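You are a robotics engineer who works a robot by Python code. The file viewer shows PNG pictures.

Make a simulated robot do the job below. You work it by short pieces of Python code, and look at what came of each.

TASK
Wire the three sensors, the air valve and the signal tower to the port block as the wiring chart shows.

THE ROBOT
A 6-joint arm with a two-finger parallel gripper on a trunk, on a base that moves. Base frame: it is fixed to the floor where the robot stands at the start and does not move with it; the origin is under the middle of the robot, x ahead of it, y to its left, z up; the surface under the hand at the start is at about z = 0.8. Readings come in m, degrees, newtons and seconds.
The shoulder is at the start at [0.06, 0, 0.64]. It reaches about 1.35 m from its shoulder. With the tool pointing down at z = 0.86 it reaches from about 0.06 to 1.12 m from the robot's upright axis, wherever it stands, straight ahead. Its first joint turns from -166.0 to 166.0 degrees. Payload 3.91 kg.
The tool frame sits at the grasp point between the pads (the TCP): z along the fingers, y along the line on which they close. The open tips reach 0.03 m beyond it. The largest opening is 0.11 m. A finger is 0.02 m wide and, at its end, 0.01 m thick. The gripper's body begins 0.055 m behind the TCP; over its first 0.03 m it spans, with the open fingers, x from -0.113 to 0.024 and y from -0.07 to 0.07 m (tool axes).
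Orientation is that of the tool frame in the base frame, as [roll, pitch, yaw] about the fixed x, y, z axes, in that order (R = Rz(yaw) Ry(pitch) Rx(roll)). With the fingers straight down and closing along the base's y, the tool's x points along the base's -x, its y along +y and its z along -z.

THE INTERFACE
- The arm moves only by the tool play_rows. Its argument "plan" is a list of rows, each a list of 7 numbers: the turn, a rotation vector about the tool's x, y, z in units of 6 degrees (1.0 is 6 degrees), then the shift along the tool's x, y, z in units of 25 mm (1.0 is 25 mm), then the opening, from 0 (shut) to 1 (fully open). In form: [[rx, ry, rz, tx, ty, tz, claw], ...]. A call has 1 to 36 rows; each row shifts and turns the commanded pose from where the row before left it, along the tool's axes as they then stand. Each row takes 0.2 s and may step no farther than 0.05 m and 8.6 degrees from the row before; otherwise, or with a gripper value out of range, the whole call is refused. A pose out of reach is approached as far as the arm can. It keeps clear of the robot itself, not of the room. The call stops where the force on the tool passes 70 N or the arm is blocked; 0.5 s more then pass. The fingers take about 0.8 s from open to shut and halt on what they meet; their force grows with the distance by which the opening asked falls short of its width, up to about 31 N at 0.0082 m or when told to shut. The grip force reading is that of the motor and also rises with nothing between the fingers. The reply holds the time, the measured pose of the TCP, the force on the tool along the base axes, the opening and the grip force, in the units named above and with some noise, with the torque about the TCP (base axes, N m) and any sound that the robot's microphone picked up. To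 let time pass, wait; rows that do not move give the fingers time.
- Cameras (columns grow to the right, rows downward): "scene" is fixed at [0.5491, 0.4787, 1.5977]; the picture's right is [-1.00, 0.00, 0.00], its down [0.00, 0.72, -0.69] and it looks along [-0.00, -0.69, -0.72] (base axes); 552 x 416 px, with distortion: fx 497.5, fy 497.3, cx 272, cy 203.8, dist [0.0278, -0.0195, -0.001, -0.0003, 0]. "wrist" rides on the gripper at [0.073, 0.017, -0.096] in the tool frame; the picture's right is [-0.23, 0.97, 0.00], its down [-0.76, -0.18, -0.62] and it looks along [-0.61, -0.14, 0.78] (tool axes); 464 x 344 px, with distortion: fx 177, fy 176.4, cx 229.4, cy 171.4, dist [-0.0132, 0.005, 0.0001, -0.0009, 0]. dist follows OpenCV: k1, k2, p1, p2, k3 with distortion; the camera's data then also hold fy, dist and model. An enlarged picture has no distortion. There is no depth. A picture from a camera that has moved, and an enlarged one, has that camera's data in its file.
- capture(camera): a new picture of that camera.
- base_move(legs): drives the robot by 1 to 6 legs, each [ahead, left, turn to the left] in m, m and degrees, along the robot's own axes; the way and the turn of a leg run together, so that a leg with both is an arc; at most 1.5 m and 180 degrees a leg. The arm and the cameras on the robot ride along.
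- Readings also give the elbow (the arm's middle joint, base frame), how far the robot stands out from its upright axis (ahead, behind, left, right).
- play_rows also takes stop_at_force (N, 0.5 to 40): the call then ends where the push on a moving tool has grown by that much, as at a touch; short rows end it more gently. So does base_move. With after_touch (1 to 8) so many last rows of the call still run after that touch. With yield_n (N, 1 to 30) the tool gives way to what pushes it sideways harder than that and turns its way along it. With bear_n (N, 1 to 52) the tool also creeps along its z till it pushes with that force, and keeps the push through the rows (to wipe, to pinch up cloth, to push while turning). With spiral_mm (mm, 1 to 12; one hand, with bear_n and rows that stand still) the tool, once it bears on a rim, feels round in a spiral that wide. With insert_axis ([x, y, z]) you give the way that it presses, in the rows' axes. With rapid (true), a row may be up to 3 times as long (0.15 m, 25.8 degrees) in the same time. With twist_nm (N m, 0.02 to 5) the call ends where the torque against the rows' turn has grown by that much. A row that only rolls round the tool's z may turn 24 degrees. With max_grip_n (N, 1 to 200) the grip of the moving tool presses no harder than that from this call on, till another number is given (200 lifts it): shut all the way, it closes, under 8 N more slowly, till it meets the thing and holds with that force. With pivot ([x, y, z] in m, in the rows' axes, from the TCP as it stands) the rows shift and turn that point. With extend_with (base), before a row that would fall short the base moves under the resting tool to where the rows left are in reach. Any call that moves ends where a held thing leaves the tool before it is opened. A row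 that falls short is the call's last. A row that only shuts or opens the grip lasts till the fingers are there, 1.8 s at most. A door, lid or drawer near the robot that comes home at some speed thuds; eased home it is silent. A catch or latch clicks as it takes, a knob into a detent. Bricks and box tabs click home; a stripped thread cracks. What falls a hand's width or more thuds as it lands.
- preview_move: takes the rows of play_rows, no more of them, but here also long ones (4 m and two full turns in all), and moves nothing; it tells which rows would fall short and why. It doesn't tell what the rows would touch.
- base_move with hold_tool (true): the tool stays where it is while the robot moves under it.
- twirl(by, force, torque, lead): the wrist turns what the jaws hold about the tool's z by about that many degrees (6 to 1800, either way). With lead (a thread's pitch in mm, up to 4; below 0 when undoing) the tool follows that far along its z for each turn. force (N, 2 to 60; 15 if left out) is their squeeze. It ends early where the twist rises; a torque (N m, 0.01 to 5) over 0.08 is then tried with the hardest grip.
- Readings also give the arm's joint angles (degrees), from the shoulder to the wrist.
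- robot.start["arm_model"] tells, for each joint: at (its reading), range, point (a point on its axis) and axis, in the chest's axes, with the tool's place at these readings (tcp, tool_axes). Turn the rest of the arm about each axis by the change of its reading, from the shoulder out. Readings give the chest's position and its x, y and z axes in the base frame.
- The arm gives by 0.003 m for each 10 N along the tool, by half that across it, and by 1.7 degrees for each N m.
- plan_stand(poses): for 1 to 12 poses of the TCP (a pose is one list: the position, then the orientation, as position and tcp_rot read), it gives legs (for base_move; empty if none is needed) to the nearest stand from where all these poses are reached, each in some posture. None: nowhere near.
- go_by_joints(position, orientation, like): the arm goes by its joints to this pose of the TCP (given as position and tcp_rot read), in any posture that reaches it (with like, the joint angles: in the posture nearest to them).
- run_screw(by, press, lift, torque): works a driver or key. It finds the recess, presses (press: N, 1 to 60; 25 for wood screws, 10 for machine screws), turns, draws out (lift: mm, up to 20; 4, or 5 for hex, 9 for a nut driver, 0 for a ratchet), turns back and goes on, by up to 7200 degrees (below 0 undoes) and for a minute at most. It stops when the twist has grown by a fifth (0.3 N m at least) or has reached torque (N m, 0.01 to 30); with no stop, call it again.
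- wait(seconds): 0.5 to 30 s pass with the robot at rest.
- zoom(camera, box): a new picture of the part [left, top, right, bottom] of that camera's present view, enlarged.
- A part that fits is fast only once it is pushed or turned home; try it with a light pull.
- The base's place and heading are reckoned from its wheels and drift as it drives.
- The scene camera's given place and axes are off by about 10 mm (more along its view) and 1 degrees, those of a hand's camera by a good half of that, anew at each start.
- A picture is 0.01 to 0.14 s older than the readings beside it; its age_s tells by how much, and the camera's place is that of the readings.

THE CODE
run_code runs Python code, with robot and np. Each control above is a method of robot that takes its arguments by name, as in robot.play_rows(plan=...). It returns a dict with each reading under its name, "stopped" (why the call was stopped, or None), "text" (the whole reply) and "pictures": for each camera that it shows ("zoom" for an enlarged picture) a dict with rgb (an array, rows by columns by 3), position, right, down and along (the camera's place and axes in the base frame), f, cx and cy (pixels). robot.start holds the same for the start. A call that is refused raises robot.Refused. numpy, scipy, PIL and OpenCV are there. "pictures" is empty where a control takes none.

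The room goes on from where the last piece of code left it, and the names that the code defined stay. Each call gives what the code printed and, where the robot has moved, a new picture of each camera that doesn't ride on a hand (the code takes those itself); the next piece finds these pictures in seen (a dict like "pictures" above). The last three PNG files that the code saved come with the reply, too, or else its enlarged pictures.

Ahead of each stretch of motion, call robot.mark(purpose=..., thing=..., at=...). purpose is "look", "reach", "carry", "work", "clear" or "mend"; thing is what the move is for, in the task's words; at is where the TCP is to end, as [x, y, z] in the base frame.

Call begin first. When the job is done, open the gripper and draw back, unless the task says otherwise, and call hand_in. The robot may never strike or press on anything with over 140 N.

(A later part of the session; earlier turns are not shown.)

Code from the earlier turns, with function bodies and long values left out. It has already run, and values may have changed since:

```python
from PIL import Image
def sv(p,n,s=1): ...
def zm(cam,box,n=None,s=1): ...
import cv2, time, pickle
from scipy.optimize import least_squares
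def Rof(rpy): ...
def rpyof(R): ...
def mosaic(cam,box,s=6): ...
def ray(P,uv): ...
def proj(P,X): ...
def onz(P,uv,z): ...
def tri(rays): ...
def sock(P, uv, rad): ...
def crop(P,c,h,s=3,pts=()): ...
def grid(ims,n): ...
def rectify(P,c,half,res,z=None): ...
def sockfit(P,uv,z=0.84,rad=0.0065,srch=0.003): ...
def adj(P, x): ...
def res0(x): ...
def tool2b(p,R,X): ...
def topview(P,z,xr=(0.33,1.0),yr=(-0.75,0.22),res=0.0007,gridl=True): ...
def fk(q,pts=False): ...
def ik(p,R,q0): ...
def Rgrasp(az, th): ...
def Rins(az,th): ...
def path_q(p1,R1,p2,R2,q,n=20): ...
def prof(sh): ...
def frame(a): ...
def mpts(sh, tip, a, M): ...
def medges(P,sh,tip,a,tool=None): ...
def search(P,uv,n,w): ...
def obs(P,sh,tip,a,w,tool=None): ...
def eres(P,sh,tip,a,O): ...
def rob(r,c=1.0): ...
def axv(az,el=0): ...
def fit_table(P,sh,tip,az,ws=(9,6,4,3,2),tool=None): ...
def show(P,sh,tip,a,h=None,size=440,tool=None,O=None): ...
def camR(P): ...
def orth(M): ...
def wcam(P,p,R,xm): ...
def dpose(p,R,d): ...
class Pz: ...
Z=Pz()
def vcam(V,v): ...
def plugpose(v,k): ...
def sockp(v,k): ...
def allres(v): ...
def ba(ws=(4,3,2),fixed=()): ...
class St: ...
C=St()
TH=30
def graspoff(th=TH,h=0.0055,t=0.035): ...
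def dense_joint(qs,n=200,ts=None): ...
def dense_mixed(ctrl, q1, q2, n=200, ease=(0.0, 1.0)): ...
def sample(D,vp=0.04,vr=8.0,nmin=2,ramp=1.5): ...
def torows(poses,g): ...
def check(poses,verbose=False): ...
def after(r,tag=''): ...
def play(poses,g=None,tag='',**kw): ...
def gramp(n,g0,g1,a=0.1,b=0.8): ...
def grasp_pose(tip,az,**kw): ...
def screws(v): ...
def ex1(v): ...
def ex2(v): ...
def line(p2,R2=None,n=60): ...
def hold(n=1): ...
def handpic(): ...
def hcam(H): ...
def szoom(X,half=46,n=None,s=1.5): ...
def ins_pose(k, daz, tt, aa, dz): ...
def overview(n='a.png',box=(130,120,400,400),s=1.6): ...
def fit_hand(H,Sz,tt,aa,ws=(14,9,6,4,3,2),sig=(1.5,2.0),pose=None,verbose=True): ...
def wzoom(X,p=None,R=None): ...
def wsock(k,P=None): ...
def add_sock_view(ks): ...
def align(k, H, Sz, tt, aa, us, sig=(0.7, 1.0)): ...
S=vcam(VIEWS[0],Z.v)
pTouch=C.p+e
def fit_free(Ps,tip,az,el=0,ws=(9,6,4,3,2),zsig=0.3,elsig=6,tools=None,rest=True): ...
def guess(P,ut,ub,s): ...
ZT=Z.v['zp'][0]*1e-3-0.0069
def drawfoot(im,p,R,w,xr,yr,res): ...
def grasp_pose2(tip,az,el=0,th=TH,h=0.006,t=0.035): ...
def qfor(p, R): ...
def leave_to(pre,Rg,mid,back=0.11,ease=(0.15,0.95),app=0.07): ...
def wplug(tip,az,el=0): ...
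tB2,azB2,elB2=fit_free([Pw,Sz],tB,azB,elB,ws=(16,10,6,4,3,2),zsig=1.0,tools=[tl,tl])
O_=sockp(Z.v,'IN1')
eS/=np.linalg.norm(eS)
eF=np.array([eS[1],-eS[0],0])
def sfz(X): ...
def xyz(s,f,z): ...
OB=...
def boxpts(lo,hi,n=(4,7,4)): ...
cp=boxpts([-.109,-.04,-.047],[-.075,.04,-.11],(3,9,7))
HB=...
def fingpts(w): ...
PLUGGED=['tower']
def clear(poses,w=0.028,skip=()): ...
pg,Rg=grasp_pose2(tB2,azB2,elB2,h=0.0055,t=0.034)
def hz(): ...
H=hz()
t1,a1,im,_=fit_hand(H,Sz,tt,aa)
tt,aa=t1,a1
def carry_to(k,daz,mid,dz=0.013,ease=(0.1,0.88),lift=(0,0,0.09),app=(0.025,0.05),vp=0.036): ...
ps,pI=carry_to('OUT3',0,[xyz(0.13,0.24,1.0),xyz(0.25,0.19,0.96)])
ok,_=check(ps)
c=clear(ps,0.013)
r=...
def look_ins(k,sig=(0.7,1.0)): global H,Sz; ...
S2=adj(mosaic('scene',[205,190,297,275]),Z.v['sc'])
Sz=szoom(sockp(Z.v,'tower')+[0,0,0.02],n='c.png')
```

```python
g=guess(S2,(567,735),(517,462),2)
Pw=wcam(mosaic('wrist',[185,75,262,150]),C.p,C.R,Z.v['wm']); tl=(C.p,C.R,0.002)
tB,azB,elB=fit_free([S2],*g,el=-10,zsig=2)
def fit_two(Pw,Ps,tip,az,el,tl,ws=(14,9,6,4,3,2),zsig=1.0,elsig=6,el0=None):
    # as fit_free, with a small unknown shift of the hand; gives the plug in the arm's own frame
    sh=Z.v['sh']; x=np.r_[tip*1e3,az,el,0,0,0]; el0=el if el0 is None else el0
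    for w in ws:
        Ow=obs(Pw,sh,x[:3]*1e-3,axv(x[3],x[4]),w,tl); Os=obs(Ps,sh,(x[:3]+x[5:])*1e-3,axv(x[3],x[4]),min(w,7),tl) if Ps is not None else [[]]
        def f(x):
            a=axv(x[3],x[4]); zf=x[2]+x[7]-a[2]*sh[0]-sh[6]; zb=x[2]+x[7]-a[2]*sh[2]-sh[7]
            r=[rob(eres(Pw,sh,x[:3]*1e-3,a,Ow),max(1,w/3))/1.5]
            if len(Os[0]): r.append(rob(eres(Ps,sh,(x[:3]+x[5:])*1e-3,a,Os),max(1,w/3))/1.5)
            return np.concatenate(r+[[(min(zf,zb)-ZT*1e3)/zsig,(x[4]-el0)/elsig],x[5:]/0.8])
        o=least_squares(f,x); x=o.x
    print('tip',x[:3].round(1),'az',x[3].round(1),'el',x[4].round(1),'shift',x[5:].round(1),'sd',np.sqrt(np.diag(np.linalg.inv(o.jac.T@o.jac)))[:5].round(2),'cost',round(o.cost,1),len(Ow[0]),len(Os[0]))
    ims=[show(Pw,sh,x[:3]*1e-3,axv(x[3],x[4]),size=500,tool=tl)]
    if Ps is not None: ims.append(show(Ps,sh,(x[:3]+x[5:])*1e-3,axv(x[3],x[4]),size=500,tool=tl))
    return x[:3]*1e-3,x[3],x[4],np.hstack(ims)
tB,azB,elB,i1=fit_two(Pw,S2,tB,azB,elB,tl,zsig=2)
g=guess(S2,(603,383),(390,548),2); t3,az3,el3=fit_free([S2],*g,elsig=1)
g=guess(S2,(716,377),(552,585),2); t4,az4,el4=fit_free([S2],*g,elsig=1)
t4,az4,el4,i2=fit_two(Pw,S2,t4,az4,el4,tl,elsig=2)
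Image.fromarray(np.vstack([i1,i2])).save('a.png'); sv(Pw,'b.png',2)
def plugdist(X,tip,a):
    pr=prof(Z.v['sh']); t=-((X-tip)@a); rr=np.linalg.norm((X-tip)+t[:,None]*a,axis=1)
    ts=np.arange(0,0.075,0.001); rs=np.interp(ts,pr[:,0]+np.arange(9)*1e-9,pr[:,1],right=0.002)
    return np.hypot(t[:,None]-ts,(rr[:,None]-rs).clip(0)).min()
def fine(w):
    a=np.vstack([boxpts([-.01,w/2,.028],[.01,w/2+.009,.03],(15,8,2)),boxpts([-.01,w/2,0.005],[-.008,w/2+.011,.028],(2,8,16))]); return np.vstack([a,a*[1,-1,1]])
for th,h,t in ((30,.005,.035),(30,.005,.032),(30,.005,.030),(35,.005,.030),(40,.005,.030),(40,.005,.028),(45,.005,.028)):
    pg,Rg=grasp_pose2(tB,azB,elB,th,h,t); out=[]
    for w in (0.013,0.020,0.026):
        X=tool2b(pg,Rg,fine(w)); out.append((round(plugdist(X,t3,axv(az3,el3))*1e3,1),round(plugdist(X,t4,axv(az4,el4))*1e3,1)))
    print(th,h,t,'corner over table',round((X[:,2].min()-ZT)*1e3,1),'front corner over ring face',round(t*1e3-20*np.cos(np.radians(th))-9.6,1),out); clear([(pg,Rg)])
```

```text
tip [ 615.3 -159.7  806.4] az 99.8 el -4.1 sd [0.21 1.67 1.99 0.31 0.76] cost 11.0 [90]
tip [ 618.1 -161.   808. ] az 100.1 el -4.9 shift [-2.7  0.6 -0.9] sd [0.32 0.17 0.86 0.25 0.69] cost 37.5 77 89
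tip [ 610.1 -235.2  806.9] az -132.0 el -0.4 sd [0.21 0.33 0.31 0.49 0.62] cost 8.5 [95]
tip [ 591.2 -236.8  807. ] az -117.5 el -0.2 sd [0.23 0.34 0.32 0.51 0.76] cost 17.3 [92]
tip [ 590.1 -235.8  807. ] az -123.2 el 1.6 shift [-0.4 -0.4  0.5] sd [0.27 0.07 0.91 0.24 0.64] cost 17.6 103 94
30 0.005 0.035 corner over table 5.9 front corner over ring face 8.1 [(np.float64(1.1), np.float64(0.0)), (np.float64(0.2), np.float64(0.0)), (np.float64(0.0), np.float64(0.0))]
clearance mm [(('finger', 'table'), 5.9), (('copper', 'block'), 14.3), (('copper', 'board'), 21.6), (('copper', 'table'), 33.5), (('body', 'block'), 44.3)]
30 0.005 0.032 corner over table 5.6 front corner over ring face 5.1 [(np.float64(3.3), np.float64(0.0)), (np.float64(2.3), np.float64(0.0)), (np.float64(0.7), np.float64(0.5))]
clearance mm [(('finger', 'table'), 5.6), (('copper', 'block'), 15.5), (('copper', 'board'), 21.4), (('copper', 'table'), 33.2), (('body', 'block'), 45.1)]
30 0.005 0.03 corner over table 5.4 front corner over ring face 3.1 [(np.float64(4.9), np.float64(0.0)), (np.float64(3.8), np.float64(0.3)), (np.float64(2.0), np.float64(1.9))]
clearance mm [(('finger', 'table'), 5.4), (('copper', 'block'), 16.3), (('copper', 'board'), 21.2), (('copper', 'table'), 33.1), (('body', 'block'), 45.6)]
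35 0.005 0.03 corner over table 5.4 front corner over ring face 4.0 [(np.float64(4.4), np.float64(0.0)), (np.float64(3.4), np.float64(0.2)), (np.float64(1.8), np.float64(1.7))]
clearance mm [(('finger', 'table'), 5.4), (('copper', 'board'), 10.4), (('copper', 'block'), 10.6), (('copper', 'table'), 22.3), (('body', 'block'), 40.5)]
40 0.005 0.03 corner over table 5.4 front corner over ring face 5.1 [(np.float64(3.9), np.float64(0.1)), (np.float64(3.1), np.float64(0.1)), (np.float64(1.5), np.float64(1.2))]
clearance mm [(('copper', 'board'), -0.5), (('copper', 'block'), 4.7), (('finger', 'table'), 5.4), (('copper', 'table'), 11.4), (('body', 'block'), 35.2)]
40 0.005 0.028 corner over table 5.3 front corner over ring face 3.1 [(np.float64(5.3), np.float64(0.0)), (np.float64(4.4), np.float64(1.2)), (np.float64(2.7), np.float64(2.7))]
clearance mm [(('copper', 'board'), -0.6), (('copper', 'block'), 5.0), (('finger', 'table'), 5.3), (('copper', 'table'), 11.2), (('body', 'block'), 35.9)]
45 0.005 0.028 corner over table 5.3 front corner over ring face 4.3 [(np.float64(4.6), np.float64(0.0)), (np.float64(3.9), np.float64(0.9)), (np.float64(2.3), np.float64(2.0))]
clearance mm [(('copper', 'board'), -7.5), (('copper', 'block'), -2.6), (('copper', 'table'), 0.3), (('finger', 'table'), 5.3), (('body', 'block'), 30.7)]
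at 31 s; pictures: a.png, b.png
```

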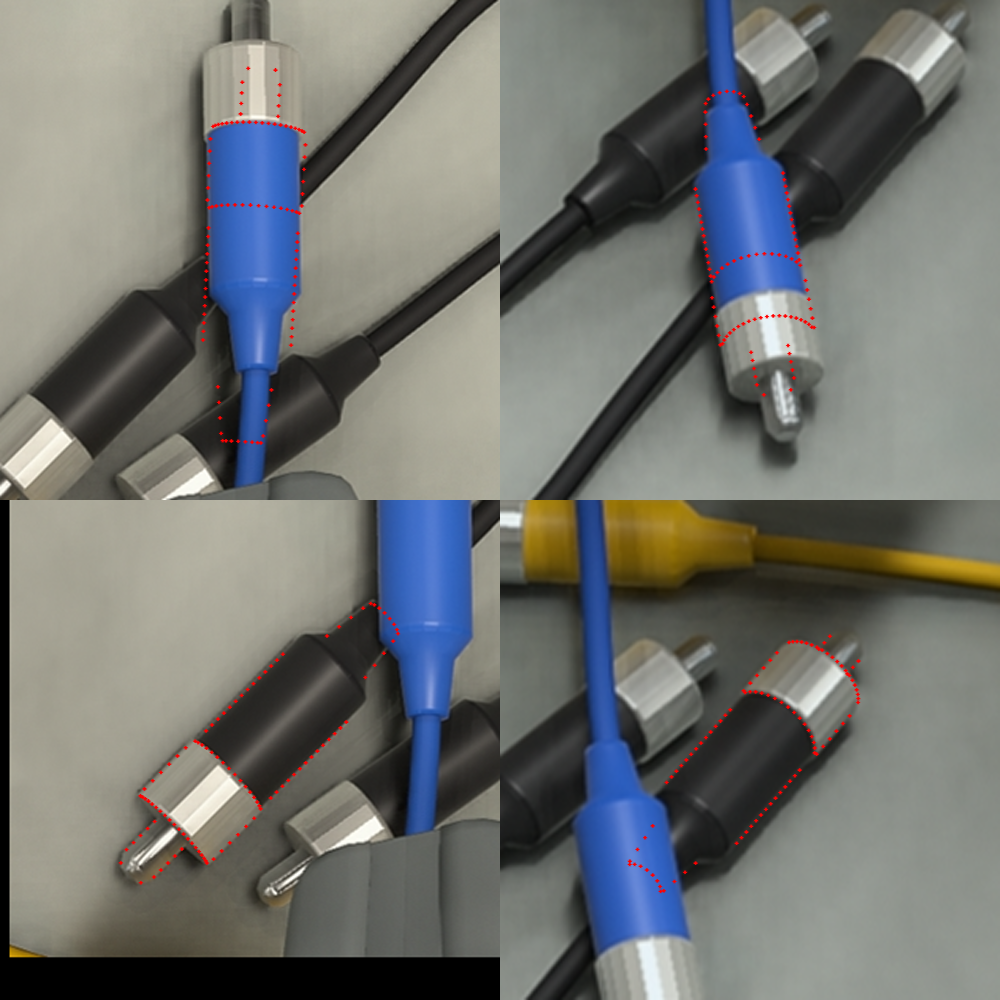

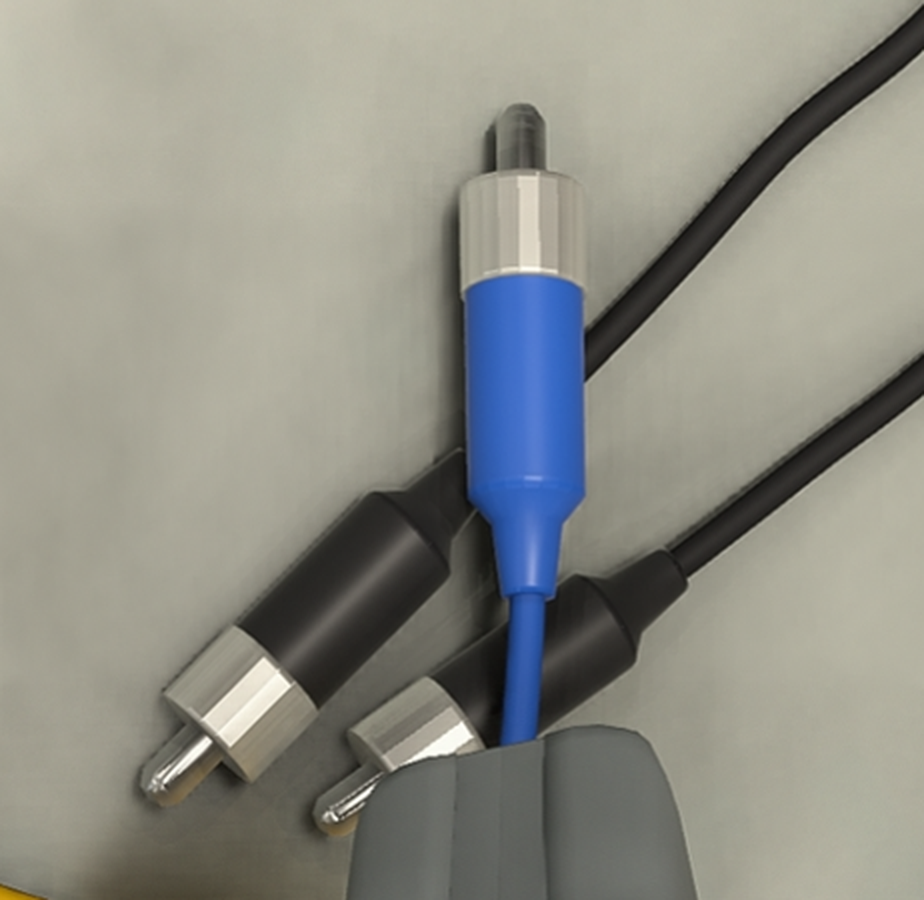

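```python
Xa,e1=tri([ray(Pw,np.array((521,108))/2),ray(S2,np.array((567,733))/2)]); Xb,e2=tri([ray(Pw,np.array((527,594))/2),ray(S2,np.array((519,467))/2)]); print(Xa,Xb,e1,e2,np.linalg.norm(Xa-Xb))
d=Xa-Xb; azB=np.degrees(np.arctan2(d[1],d[0])); elB=np.degrees(np.arcsin(d[2]/np.linalg.norm(d)))
tB,azB,elB,i1=fit_two(Pw,S2,Xa,azB,elB,tl,ws=(7,5,4,3,2),zsig=4)
Image.fromarray(i1).save('a.png')
def cabdist(X,pts):
    Q=np.vstack([np.linspace(pts[i],pts[i+1],20) for i in range(len(pts)-1)]); return np.linalg.norm(X[:,None]-Q[None],axis=2).min()-0.002
c4=[t4-axv(az4,el4)*0.053,onz(Pw,np.array((590,360))/2,ZT+0.005),onz(Pw,np.array((780,158))/2,ZT+0.0025)]; print(c4)
for th,h,t in ((30,.005,.035),(30,.005,.033),(30,.006,.032),(30,.005,.031),(35,.006,.031),(38,.006,.030),(38,.007,.031)):
    pg,Rg=grasp_pose2(tB,azB,elB,th,h,t); out=[]
    for w in (0.013,0.020,0.026):
        X=tool2b(pg,Rg,fine(w)); out.append([round(float(v)*1e3,1) for v in (plugdist(X,t3,axv(az3,el3)),plugdist(X,t4,axv(az4,el4)),cabdist(X,c4))])
    print(th,h,t,'corner over table',round((X[:,2].min()-ZT)*1e3,1),'front corner over ring face',round(t*1e3-20*np.cos(np.radians(th))-9.6,1),out); clear([(pg,Rg)])
```

```text
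[ 0.614  -0.1531  0.8085] [ 0.6237 -0.2031  0.8197] [np.float64(3.713170932425096e-05), np.float64(3.7131709324098435e-05)] [np.float64(0.00033346326254863966), np.float64(0.0003334632625485853)] 0.05213383933016944
tip [ 614.1 -152.5  807.5] az 100.8 el -14.0 shift [-0.1 -0.  -0.1] sd [0.24 0.16 0.64 0.2  0.45] cost 10.8 100 104
[array([ 0.6191, -0.1915,  0.8055]), array([ 0.6304, -0.1751,  0.8051]), array([ 0.6486, -0.1463,  0.8026])]
30 0.005 0.035 corner over table 11.0 front corner over ring face 8.1 [[11.9, 4.7, 4.6], [10.5, 5.8, 5.6], [8.9, 6.7, 6.5]]
clearance mm [(('finger', 'table'), 11.0), (('copper', 'block'), 29.4), (('copper', 'board'), 45.7), (('copper', 'table'), 57.6), (('body', 'block'), 61.1)]
30 0.005 0.033 corner over table 10.5 front corner over ring face 6.1 [[13.5, 3.8, 3.6], [11.7, 4.9, 4.6], [10.1, 5.8, 5.5]]
clearance mm [(('finger', 'table'), 10.5), (('copper', 'block'), 30.1), (('copper', 'board'), 45.3), (('copper', 'table'), 57.1), (('body', 'block'), 61.4)]
30 0.006 0.032 corner over table 9.3 front corner over ring face 5.1 [[13.8, 2.5, 2.4], [11.9, 3.6, 3.3], [10.1, 4.5, 4.2]]
clearance mm [(('finger', 'table'), 9.3), (('copper', 'block'), 29.9), (('copper', 'board'), 44.0), (('copper', 'table'), 55.9), (('body', 'block'), 60.8)]
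30 0.005 0.031 corner over table 10.0 front corner over ring face 4.1 [[15.0, 3.0, 2.9], [13.0, 3.9, 3.7], [11.3, 4.8, 4.6]]
clearance mm [(('finger', 'table'), 10.0), (('copper', 'block'), 30.8), (('copper', 'board'), 44.8), (('copper', 'table'), 56.7), (('body', 'block'), 61.7)]
35 0.006 0.031 corner over table 9.0 front corner over ring face 5.0 [[14.3, 2.1, 1.9], [12.4, 3.2, 3.0], [10.7, 4.4, 4.1]]
clearance mm [(('finger', 'table'), 9.0), (('copper', 'block'), 25.8), (('copper', 'board'), 33.5), (('copper', 'table'), 45.4), (('body', 'block'), 56.2)]
38 0.006 0.03 corner over table 8.8 front corner over ring face 4.6 [[14.8, 1.7, 1.6], [12.9, 2.8, 2.5], [11.2, 4.0, 3.6]]
clearance mm [(('finger', 'table'), 8.8), (('copper', 'block'), 23.5), (('copper', 'board'), 26.9), (('copper', 'table'), 38.8), (('body', 'block'), 53.4)]
38 0.007 0.031 corner over table 8.1 front corner over ring face 5.6 [[13.5, 1.3, 1.0], [11.8, 2.6, 2.3], [10.1, 3.8, 3.5]]
clearance mm [(('finger', 'table'), 8.1), (('copper', 'block'), 22.6), (('copper', 'board'), 26.2), (('copper', 'table'), 38.1), (('body', 'block'), 52.5)]
at 31 s; pictures: a.png
```

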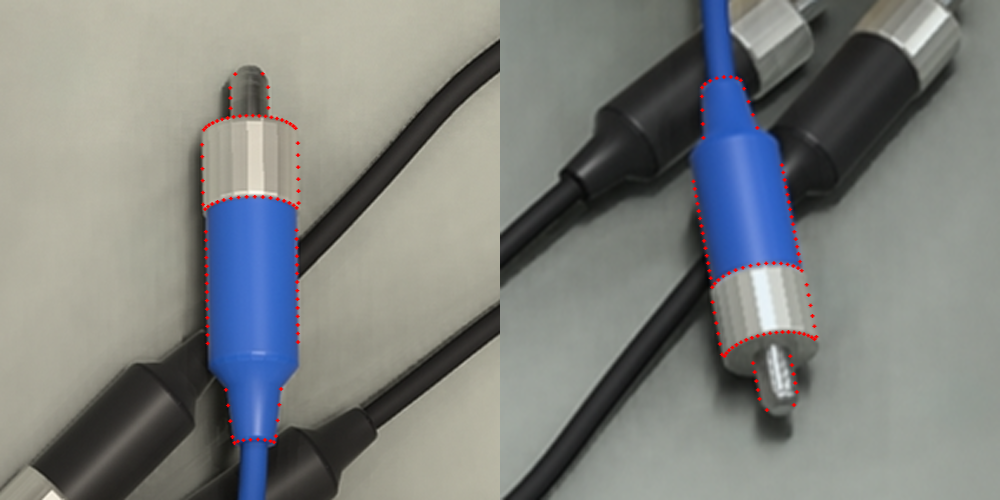

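```python
GP=dict(th=35,h=0.007,t=0.035)
pg,Rg=grasp_pose2(tB,azB,elB,**GP); X=tool2b(pg,Rg,fine(0.013)); print(plugdist(X,t4,axv(az4,el4)),cabdist(X,c4))
q2=qfor(pg,Rg); D=dense_mixed([C.p,C.p*0.4+pg*0.6+[0,0,0.05],pg-Rg[:,2]*0.06,pg-Rg[:,2]*0.025,pg],C.q,q2,ease=(0,0.6)); ps=sample(D,vp=0.02,ramp=2.5); ok,_=check(ps); c=clear(ps)
robot.mark(purpose='mend',thing='slipped second plug of the signal tower lead',at=pg.tolist())
if ok and c>0.002:
    r=play(ps,0.25,tag='regrasp')
    if not r['stopped']: r=play(hold(),0.0,tag='shut')
tt,aa=graspoff(**GP)
H=hz(); Sz=szoom(tB,n='c.png'); t1,a1,im,_=fit_hand(H,Sz,tt,aa); print(tt); Image.fromarray(im).save('a.png')
```

```text
0.003324267905845606 0.003122913583963673
rows 10 limits ok True max dq [2. 1. 1. 3. 2. 8.] min|q5| 78.0 end q [ 24.   7. 109.  17.  78.  49.] lowest {'finger': 0.8091, 'body': 0.8835, 'copper': 0.8515, 'cam': 0.9351}
clearance mm [(('finger', 'table'), 9.0), (('copper', 'block'), 23.9), (('copper', 'board'), 33.5), (('copper', 'table'), 45.4), (('body', 'block'), 54.7)]
regrasp t 33.5 stopped None pos [ 0.6187 -0.1883  0.8386] meas-cmd mm [-2.3  0.6 -2.1] deg [ 0.08 -0.08 -0.07] F [0.2, -0.8, 0.5] T [0.02, -0.01, 0.0] w 0.028 0.0 q [24.6, 6.2, 0.0, 108.9, 17.6, 77.8, 48.9]
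    {"joints allow a turn about the tool's z of": [120.0, -220.0]}
shut t 34.1 stopped None pos [ 0.6185 -0.188   0.839 ] meas-cmd mm [-2.5  0.9 -1.7] deg [ 0.16  0.03 -0.03] F [-1.0, 0.1, -0.4] T [-0.01, 0.03, 0.02] w 0.0123 31.1 q [24.6, 6.2, 0.0, 108.9, 17.6, 77.9, 49.0]
    {'mean force': [0.01, 0.05, 0.04], "joints allow a turn about the tool's z of": [120.0, -220.0]}
in hand: tip [21.73 -0.47 44.37] tilt 35.32 side -0.61 x [-0.86 -0.15 -0.1   0.68 -0.11 -1.87 -0.04 -0.08] sd [0.26 0.12 0.59 0.3  0.47 0.15 0.57 0.66] n 44 65 cost 12.1
[0.0227 0.     0.0443]
at 34 s; pictures: scene, c.png, a.png
```

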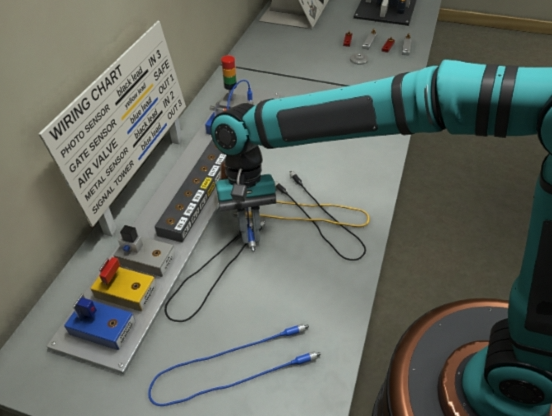

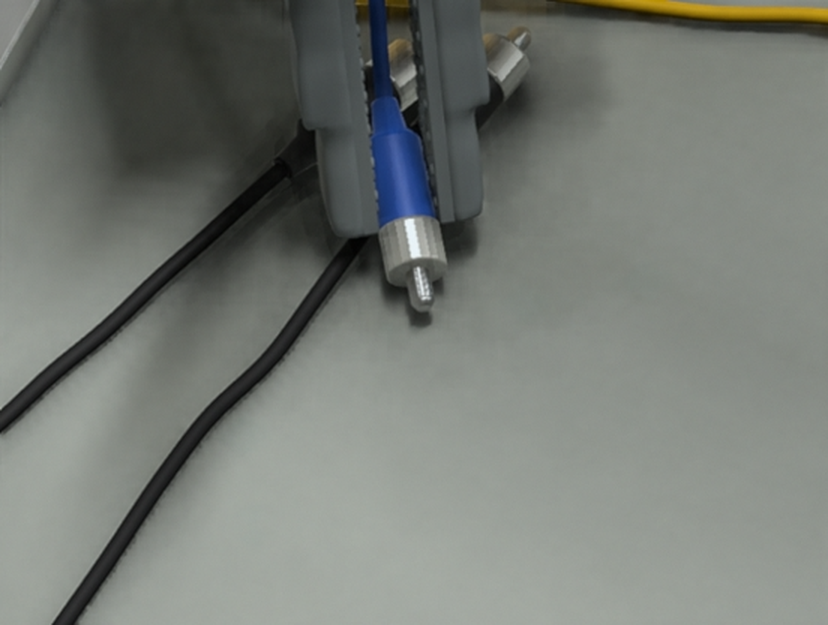

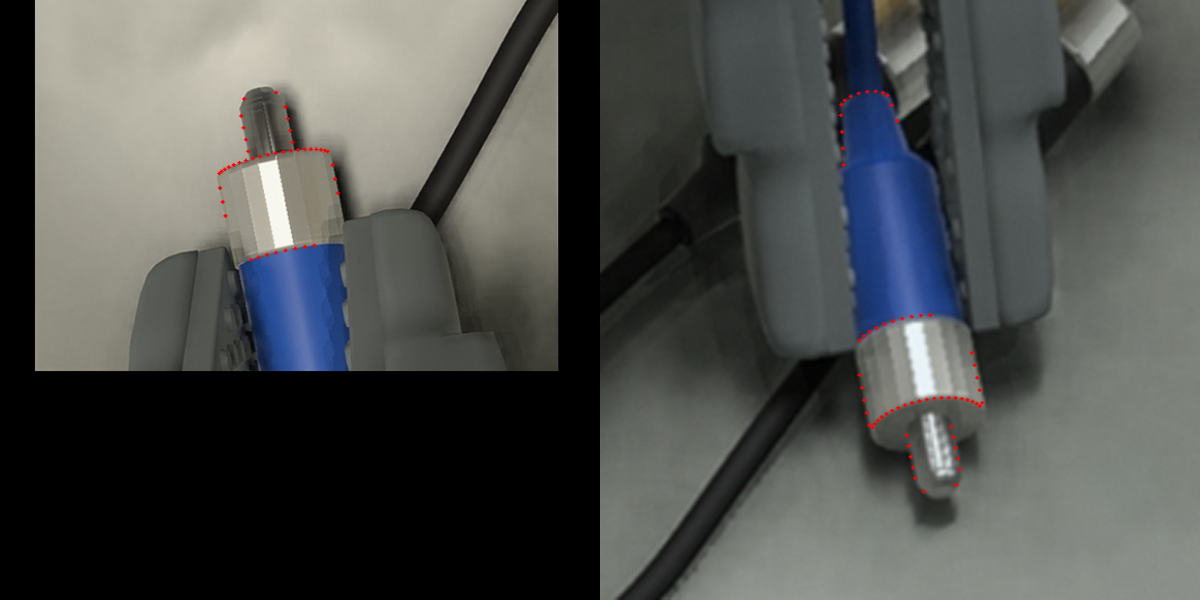

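```python
C.p=C.p+np.array([-0.0021,-0.0001,-0.0007]); tt,aa=t1,a1
ps,pI=carry_to('OUT3',0,[xyz(0.13,0.24,1.0),xyz(0.25,0.19,0.96)],lift=(0,-0.015,0.09),vp=0.03); ok,_=check(ps); c=clear(ps,0.013)
robot.mark(purpose='carry',thing='blue lead of the signal tower to port OUT 3',at=pI.tolist())
if ok and c>0.003: r=play(ps[:5],tag='lift')
rest=ps[5:]
overview(box=(170,60,420,300),s=2)
H=hz(); Sz=szoom(C.p+C.R@tt,n='c.png'); t1,a1,im,_=fit_hand(H,Sz,tt,aa); Image.fromarray(im).save('b.png')
```

```text
q [ 39.8646   4.3177 112.7782  60.8057  20.3796 -71.5197]
rows 19 limits ok True max dq [2. 3. 2. 3. 7. 8.] min|q5| 20.0 end q [ 40.   4. 113.  61.  20. -72.] lowest {'finger': 0.8177, 'body': 0.892, 'copper': 0.8601, 'cam': 0.8659}
clearance mm [(('finger', 'table'), 17.6), (('copper', 'block'), 27.9), (('finger', 'block'), 30.6), (('copper', 'board'), 42.0), (('copper', 'table'), 53.9)]
lift t 35.8 stopped None pos [ 0.5798 -0.2363  0.9335] meas-cmd mm [-0.7  0.2  0.1] deg [-0.03 -0.04 -0.11] F [0.2, -0.3, -0.8] T [0.02, -0.02, -0.02] w 0.0122 31.4 q [32.4, -0.8, 0.0, 107.1, 22.8, 78.7, 28.5]
    {"joints allow a turn about the tool's z of": [140.0, -200.0]}
in hand: tip [21.81 -0.34 44.16] tilt 35.57 side -0.4 x [ 0.15  0.02 -0.33 -0.11 -0.3  -0.79 -0.24  0.2 ] sd [0.31 0.14 0.72 0.49 0.74 0.18 0.64 0.64] n 43 50 cost 12.1
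at 36 s; pictures: scene, a.png, c.png, b.png
```

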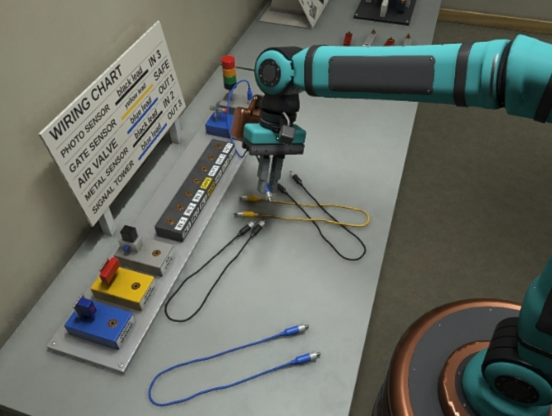

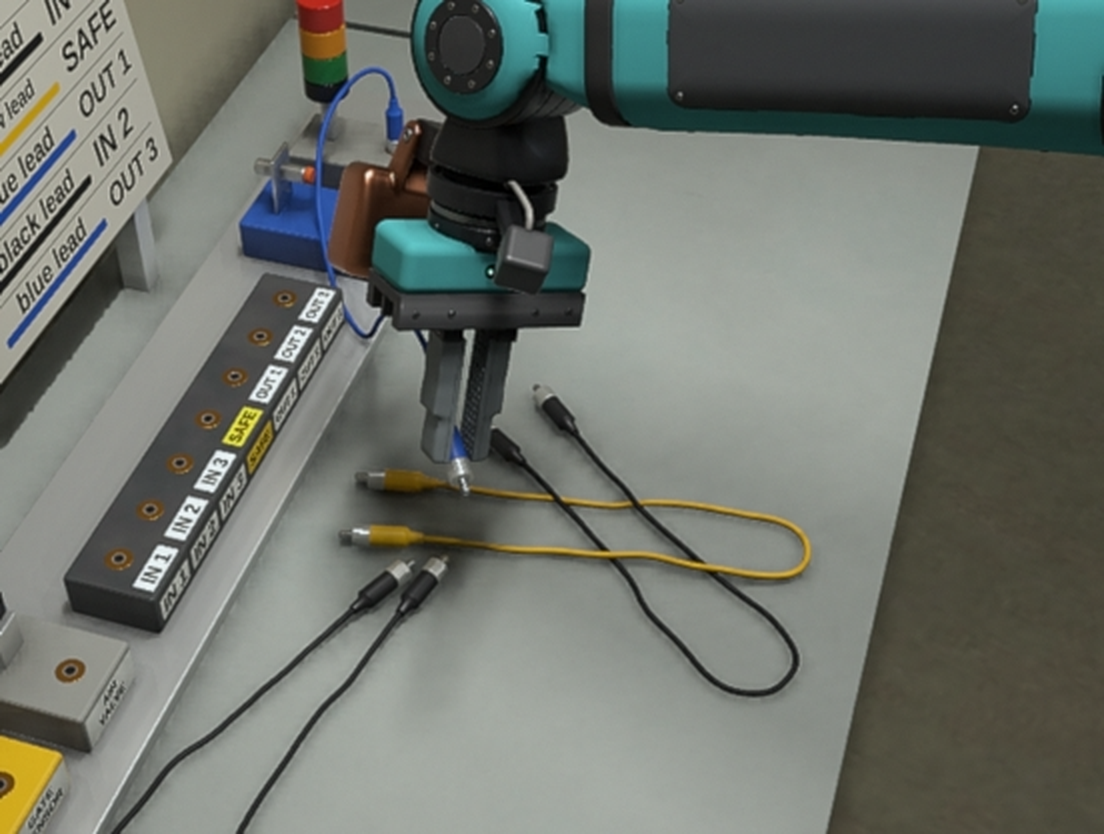

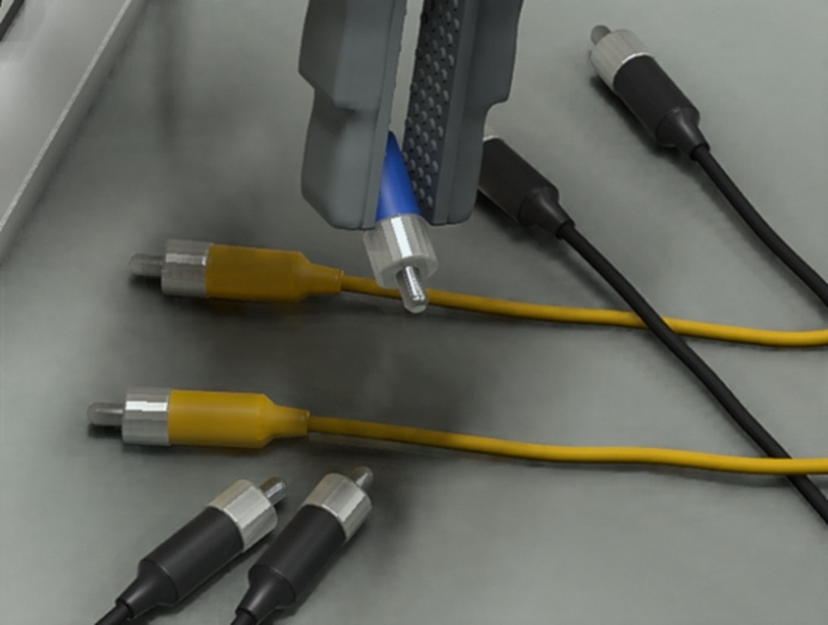

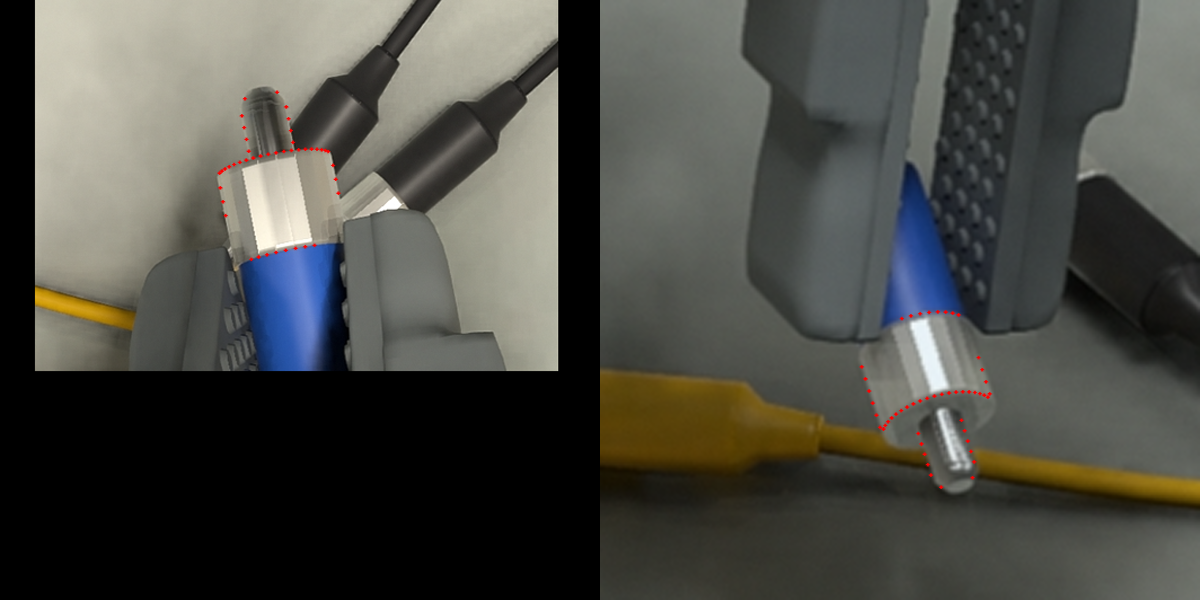

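```python
tt,aa=t1,a1; print(sfz(C.p))
ps,pI=carry_to('OUT3',0,[xyz(0.25,0.42,0.97),xyz(0.30,0.22,0.95)],lift=(-0.04,-0.02,0.02),ease=(0,0.8),vp=0.034); ok,_=check(ps); c=clear(ps,0.013)
print(np.array([sfz(p+R@tt) for p,R in ps]).round(3).tolist())
if ok and c>0.003: r=play(ps,tag='to OUT3')
overview(box=(170,60,420,300),s=2)
if not r['stopped']: t2,a2,e=look_ins('OUT3')
```

```text
[0.0934 0.1807 0.9334]
q [ 39.7941   4.3539 112.6491  59.7527  20.3445 -70.638 ]
rows 17 limits ok True max dq [ 4.  3.  3.  3.  7. 10.] min|q5| 20.0 end q [ 40.   4. 113.  60.  20. -71.] lowest {'finger': 0.8756, 'body': 0.9133, 'copper': 0.9438, 'cam': 0.8665}
clearance mm [(('finger', 'block'), 30.6), (('finger', 'metalhead'), 56.5), (('finger', 'metal'), 58.4), (('finger', 'board'), 63.6), (('cam', 'table'), 72.7)]
[[0.068, 0.201, 0.902], [0.089, 0.224, 0.907], [0.11, 0.244, 0.911], [0.132, 0.26, 0.913], [0.154, 0.268, 0.914], [0.174, 0.27, 0.914], [0.193, 0.264, 0.914], [0.211, 0.25, 0.912], [0.227, 0.229, 0.91], [0.241, 0.198, 0.908], [0.251, 0.164, 0.905], [0.257, 0.13, 0.901], [0.26, 0.097, 0.897], [0.26, 0.065, 0.891], [0.257, 0.034, 0.882], [0.253, 0.006, 0.866], [0.252, -0.0, 0.858]]
to OUT3 t 39.7 stopped None pos [ 0.6799 -0.4355  0.9015] meas-cmd mm [-0.6  0.8  0.1] deg [ 0.25  0.15 -0.47] F [0.3, 0.6, -0.5] T [-0.03, 0.02, -0.01] w 0.0122 31.1 q [39.8, 4.0, 0.0, 112.7, 59.0, 20.2, -69.4]
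    {"joints allow a turn about the tool's z of": [240.0, -100.0]}
socket in wrist [ 4.2 -3.8] 0.11
tip in hand [21.92 -0.12 44.03] tilt 34.79 axis in base (deg off) [-0.58  0.72] x [-0.12 -0.04  0.21 -0.74  0.57 -0.71 -0.42  0.6  -0.01] n 44 20 cost 5.7
socket - tip mm [  0.8    0.16 -13.58] sd [0.32 0.23 0.17]
at 40 s; pictures: scene, a.png, c.png, b.png
```

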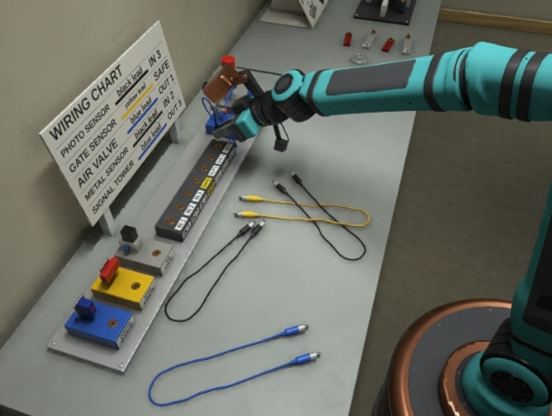

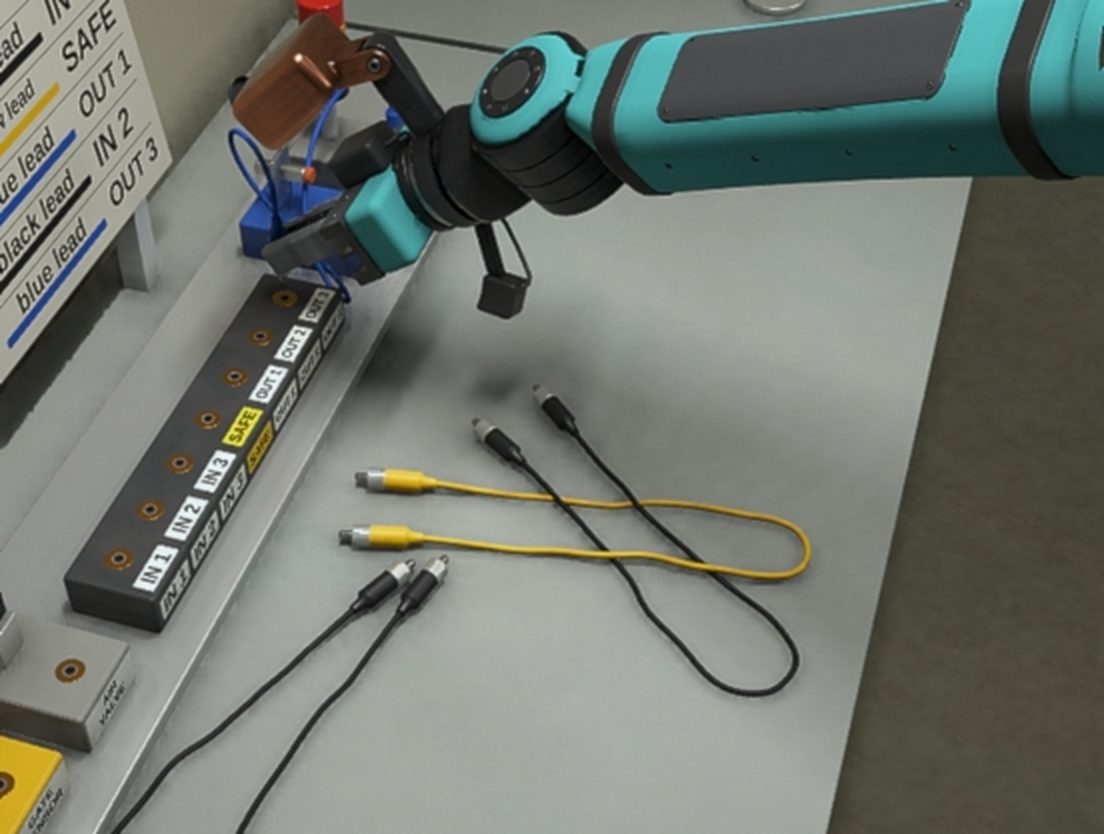

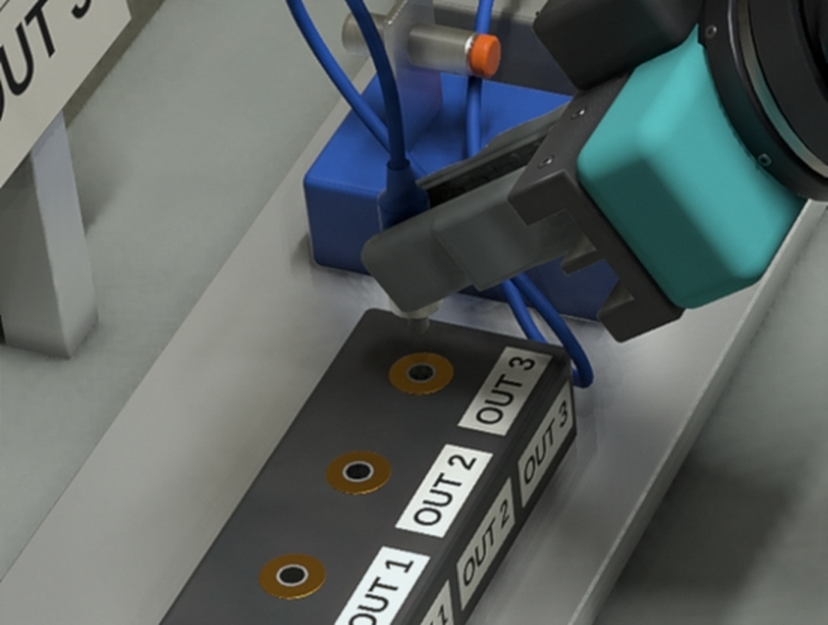

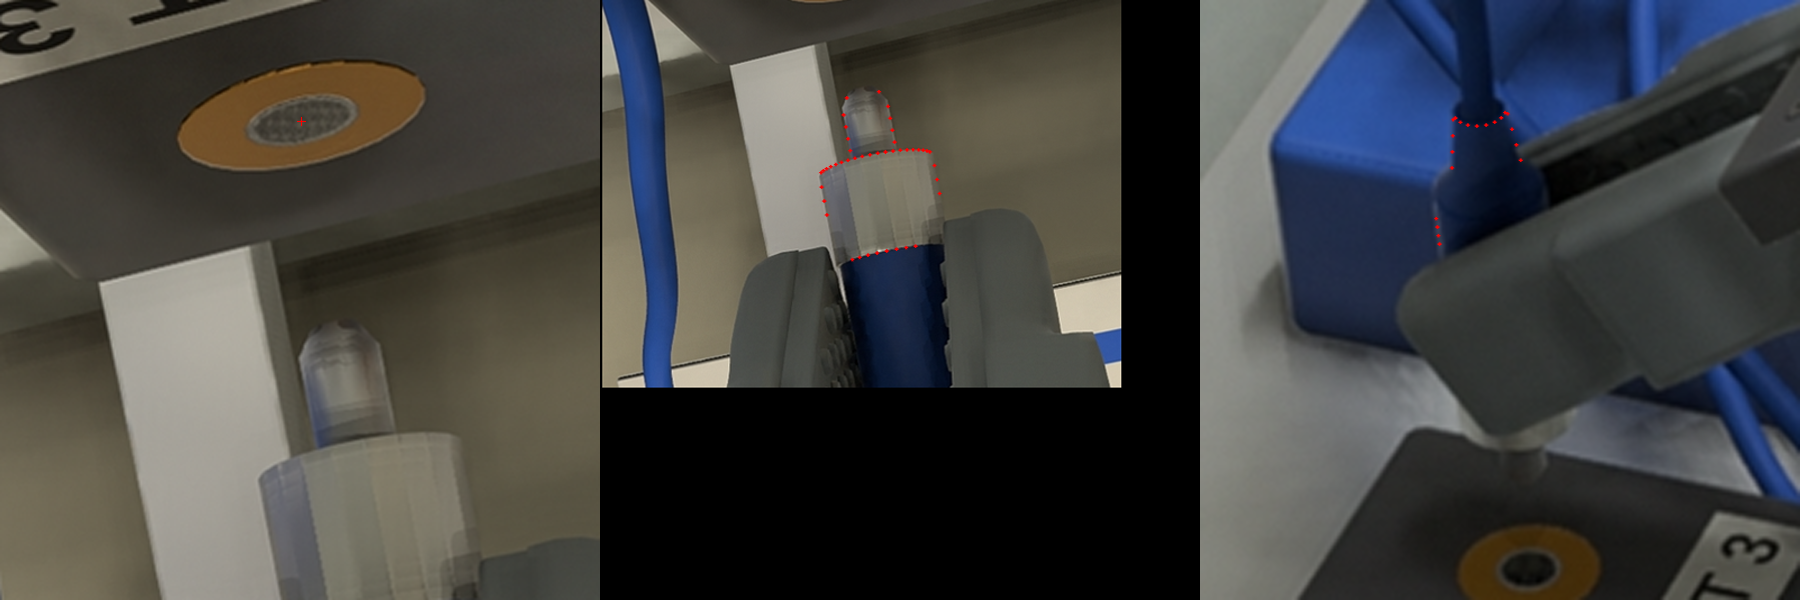

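```python
def press(k,e,what,over=0.008,guard=27):
    global pTouch
    pTouch=C.p+e; R=C.R.copy(); g=-e[2]
    robot.mark(purpose='work',thing=f'{what} plug, pressed into {k}',at=(pTouch-[0,0,0.0096]).tolist())
    zs=list(np.linspace(g,0.0005,4)[1:])+list(-np.linspace(0,0.0096+over,6)[1:])
    ps=[(pTouch+[0,0,z],R) for z in zs]; ps[0]=(ps[0][0]-np.r_[e[:2],0]*0.3,R)
    r=play(ps,tag='press',stop_at_force=guard); print('depth',((pTouch-np.array(r['position']))*1e3).round(1)); return r
def tug(k,what):
    R=C.R.copy(); p=pTouch-[0,0,0.0096]
    ps=[((C.p+p)/2+[0,0,0.001],R)]+[(p+[0,0,0.002],R)]*3
    robot.mark(purpose='work',thing=f'light pull on the {what} plug in {k}',at=ps[-1][0].tolist())
    r=play(ps,tag='tug'); print('depth',((pTouch-np.array(r['position']))*1e3).round(1)); return r
tt,aa=t2,a2
r=press('port OUT 3',e,'blue lead'); H1=hz()
if r.get('heard') and 'snap' in str(r['heard']) and not r['stopped']:
    r=tug('port OUT 3','blue lead'); PLUGGED.append('OUT3')
H2=hz(); Image.fromarray(np.hstack([H1['rgb'],H2['rgb']])).resize((1392,516)).save('a.png')
sv(robot.capture(camera='wrist')['pictures']['wrist'],'b.png',2)
```

```text
press t 41.7 stopped None pos [ 0.6792 -0.4366  0.8759] meas-cmd mm [-2.1 -0.4  5.7] deg [-0.26 -0.94 -0.43] F [2.1, -0.9, 20.7] T [-0.21, -0.5, -0.01] w 0.0122 31.3 q [39.8, 5.0, 0.0, 114.7, 69.8, 18.5, -80.6]
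    {"joints allow a turn about the tool's z of": [250.0, -90.0], 'heard': 'snap'}
depth [ 2.1  0.4 11.9]
tug t 42.6 stopped None pos [ 0.6814 -0.436   0.8781] meas-cmd mm [ 0.1  0.2 -2.1] deg [ 0.36  0.11 -0.3 ] F [-0.8, 2.4, -1.7] T [0.09, -0.02, 0.07] w 0.0122 31.2 q [39.8, 5.0, 0.0, 114.2, 64.9, 19.3, -75.7]
    {'mean force': [-0.95, 3.15, 1.09], "joints allow a turn about the tool's z of": [250.0, -100.0]}
depth [-0.1 -0.2  9.7]
at 43 s; pictures: scene, a.png, b.png
```

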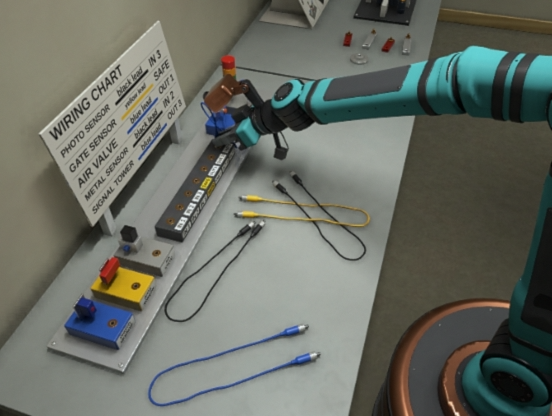

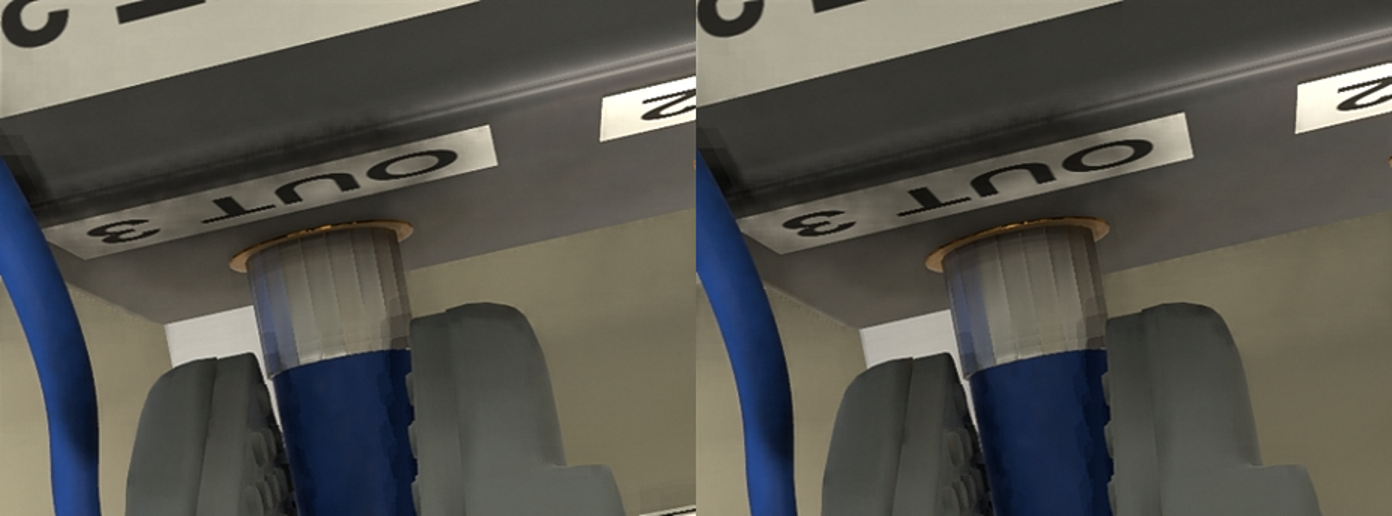

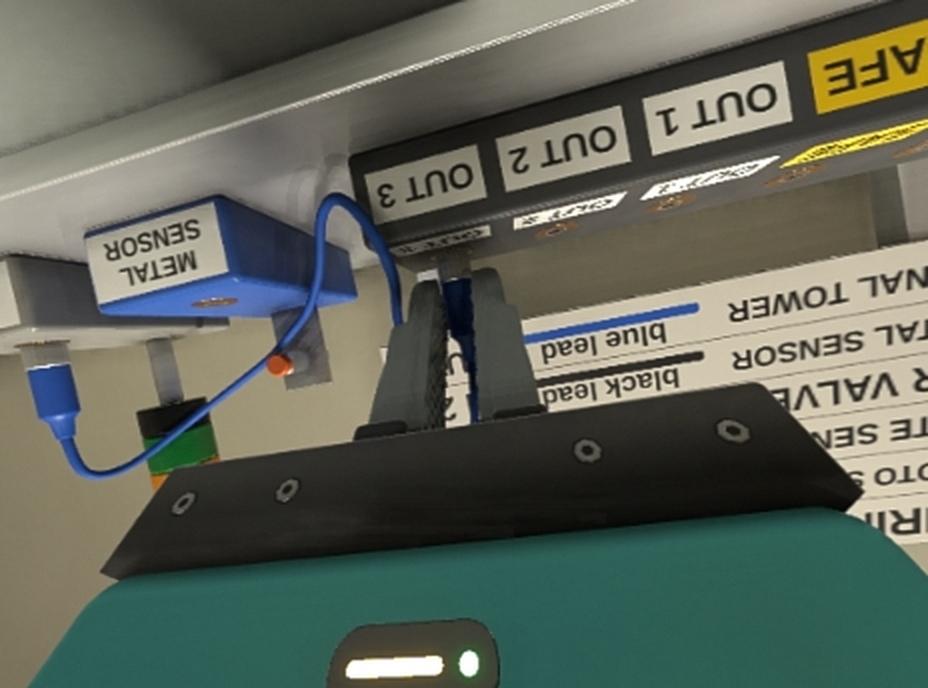

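```python
r=play([(C.p+[0,0,0.0013],C.R.copy())]*3,tag='tug')
H2=hz(); sv(H2,'c.png',1.3)
def refit(k_or,el=0):
    tip,az=k_or; Sz=szoom(tip); t,az,el=fit_free([Sz],tip,az,el,ws=(6,4,3,2),elsig=1.5); return t,az,el,Sz
tK,azK,elK,Sz=refit((plugpose(Z.v,'K2')[0],Z.v['p_K2'][2])); print(Z.v['p_K2'])
GP=dict(th=30,h=0.0065,t=0.035)
pg,Rg=grasp_pose2(tK,azK,0,**GP); pre=pg-Rg[:,2]*0.04
ps=leave_to(pre,Rg,[np.array([0.56,-0.36,1.0])],back=0.10); ok,_=check(ps); c=clear(ps[1:]); print(np.array([sfz(p) for p,R in ps]).round(3).tolist())
print(robot.preview_move(plan=torows(ps,0.25))['text'])
```

```text
tug t 43.3 stopped None pos [ 0.6815 -0.436   0.8783] meas-cmd mm [ 0.2  0.2 -3.2] deg [ 0.42  0.3  -0.51] F [-0.8, 1.2, -8.0] T [0.1, 0.16, 0.02] w 0.0122 31.0 q [39.7, 4.9, 0.0, 114.1, 63.9, 19.2, -74.7]
    {'mean force': [-0.32, 1.25, -5.69], "joints allow a turn about the tool's z of": [250.0, -100.0]}
tip [ 573.8 -361.2  806.8] az -52.9 el -1.2 sd [0.23 0.39 0.31 0.49 0.63] cost 3.8 [95]
[ 575.3171 -360.4798  -52.6551]
q [  29.0624   -8.5053  123.5729  -18.904    38.6419 -144.0556]
rows 23 limits ok True max dq [1. 4. 2. 5. 3. 5.] min|q5| 19.0 end q [  29.   -9.  124.  -19.   39. -144.] lowest {'finger': 0.8349, 'body': 0.9011, 'copper': 0.8571, 'cam': 0.8543}
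clearance mm [(('finger', 'plug OUT3'), 30.9), (('finger', 'table'), 34.8), (('finger', 'block'), 41.8), (('copper', 'table'), 52.0), (('finger', 'metal'), 62.3)]
[[0.251, 0.033, 0.889], [0.248, 0.064, 0.912], [0.243, 0.085, 0.926], [0.239, 0.099, 0.934], [0.235, 0.11, 0.94], [0.23, 0.12, 0.945], [0.226, 0.129, 0.948], [0.222, 0.138, 0.95], [0.218, 0.146, 0.951], [0.214, 0.153, 0.951], [0.209, 0.16, 0.95], [0.205, 0.166, 0.949], [0.201, 0.172, 0.947], [0.197, 0.178, 0.944], [0.193, 0.184, 0.94], [0.19, 0.189, 0.936], [0.186, 0.193, 0.93], [0.183, 0.198, 0.924], [0.18, 0.201, 0.916], [0.177, 0.204, 0.906], [0.176, 0.205, 0.894], [0.176, 0.203, 0.878], [0.179, 0.198, 0.866]]
every row is in reach
at 43 s; pictures: scene, c.png
```

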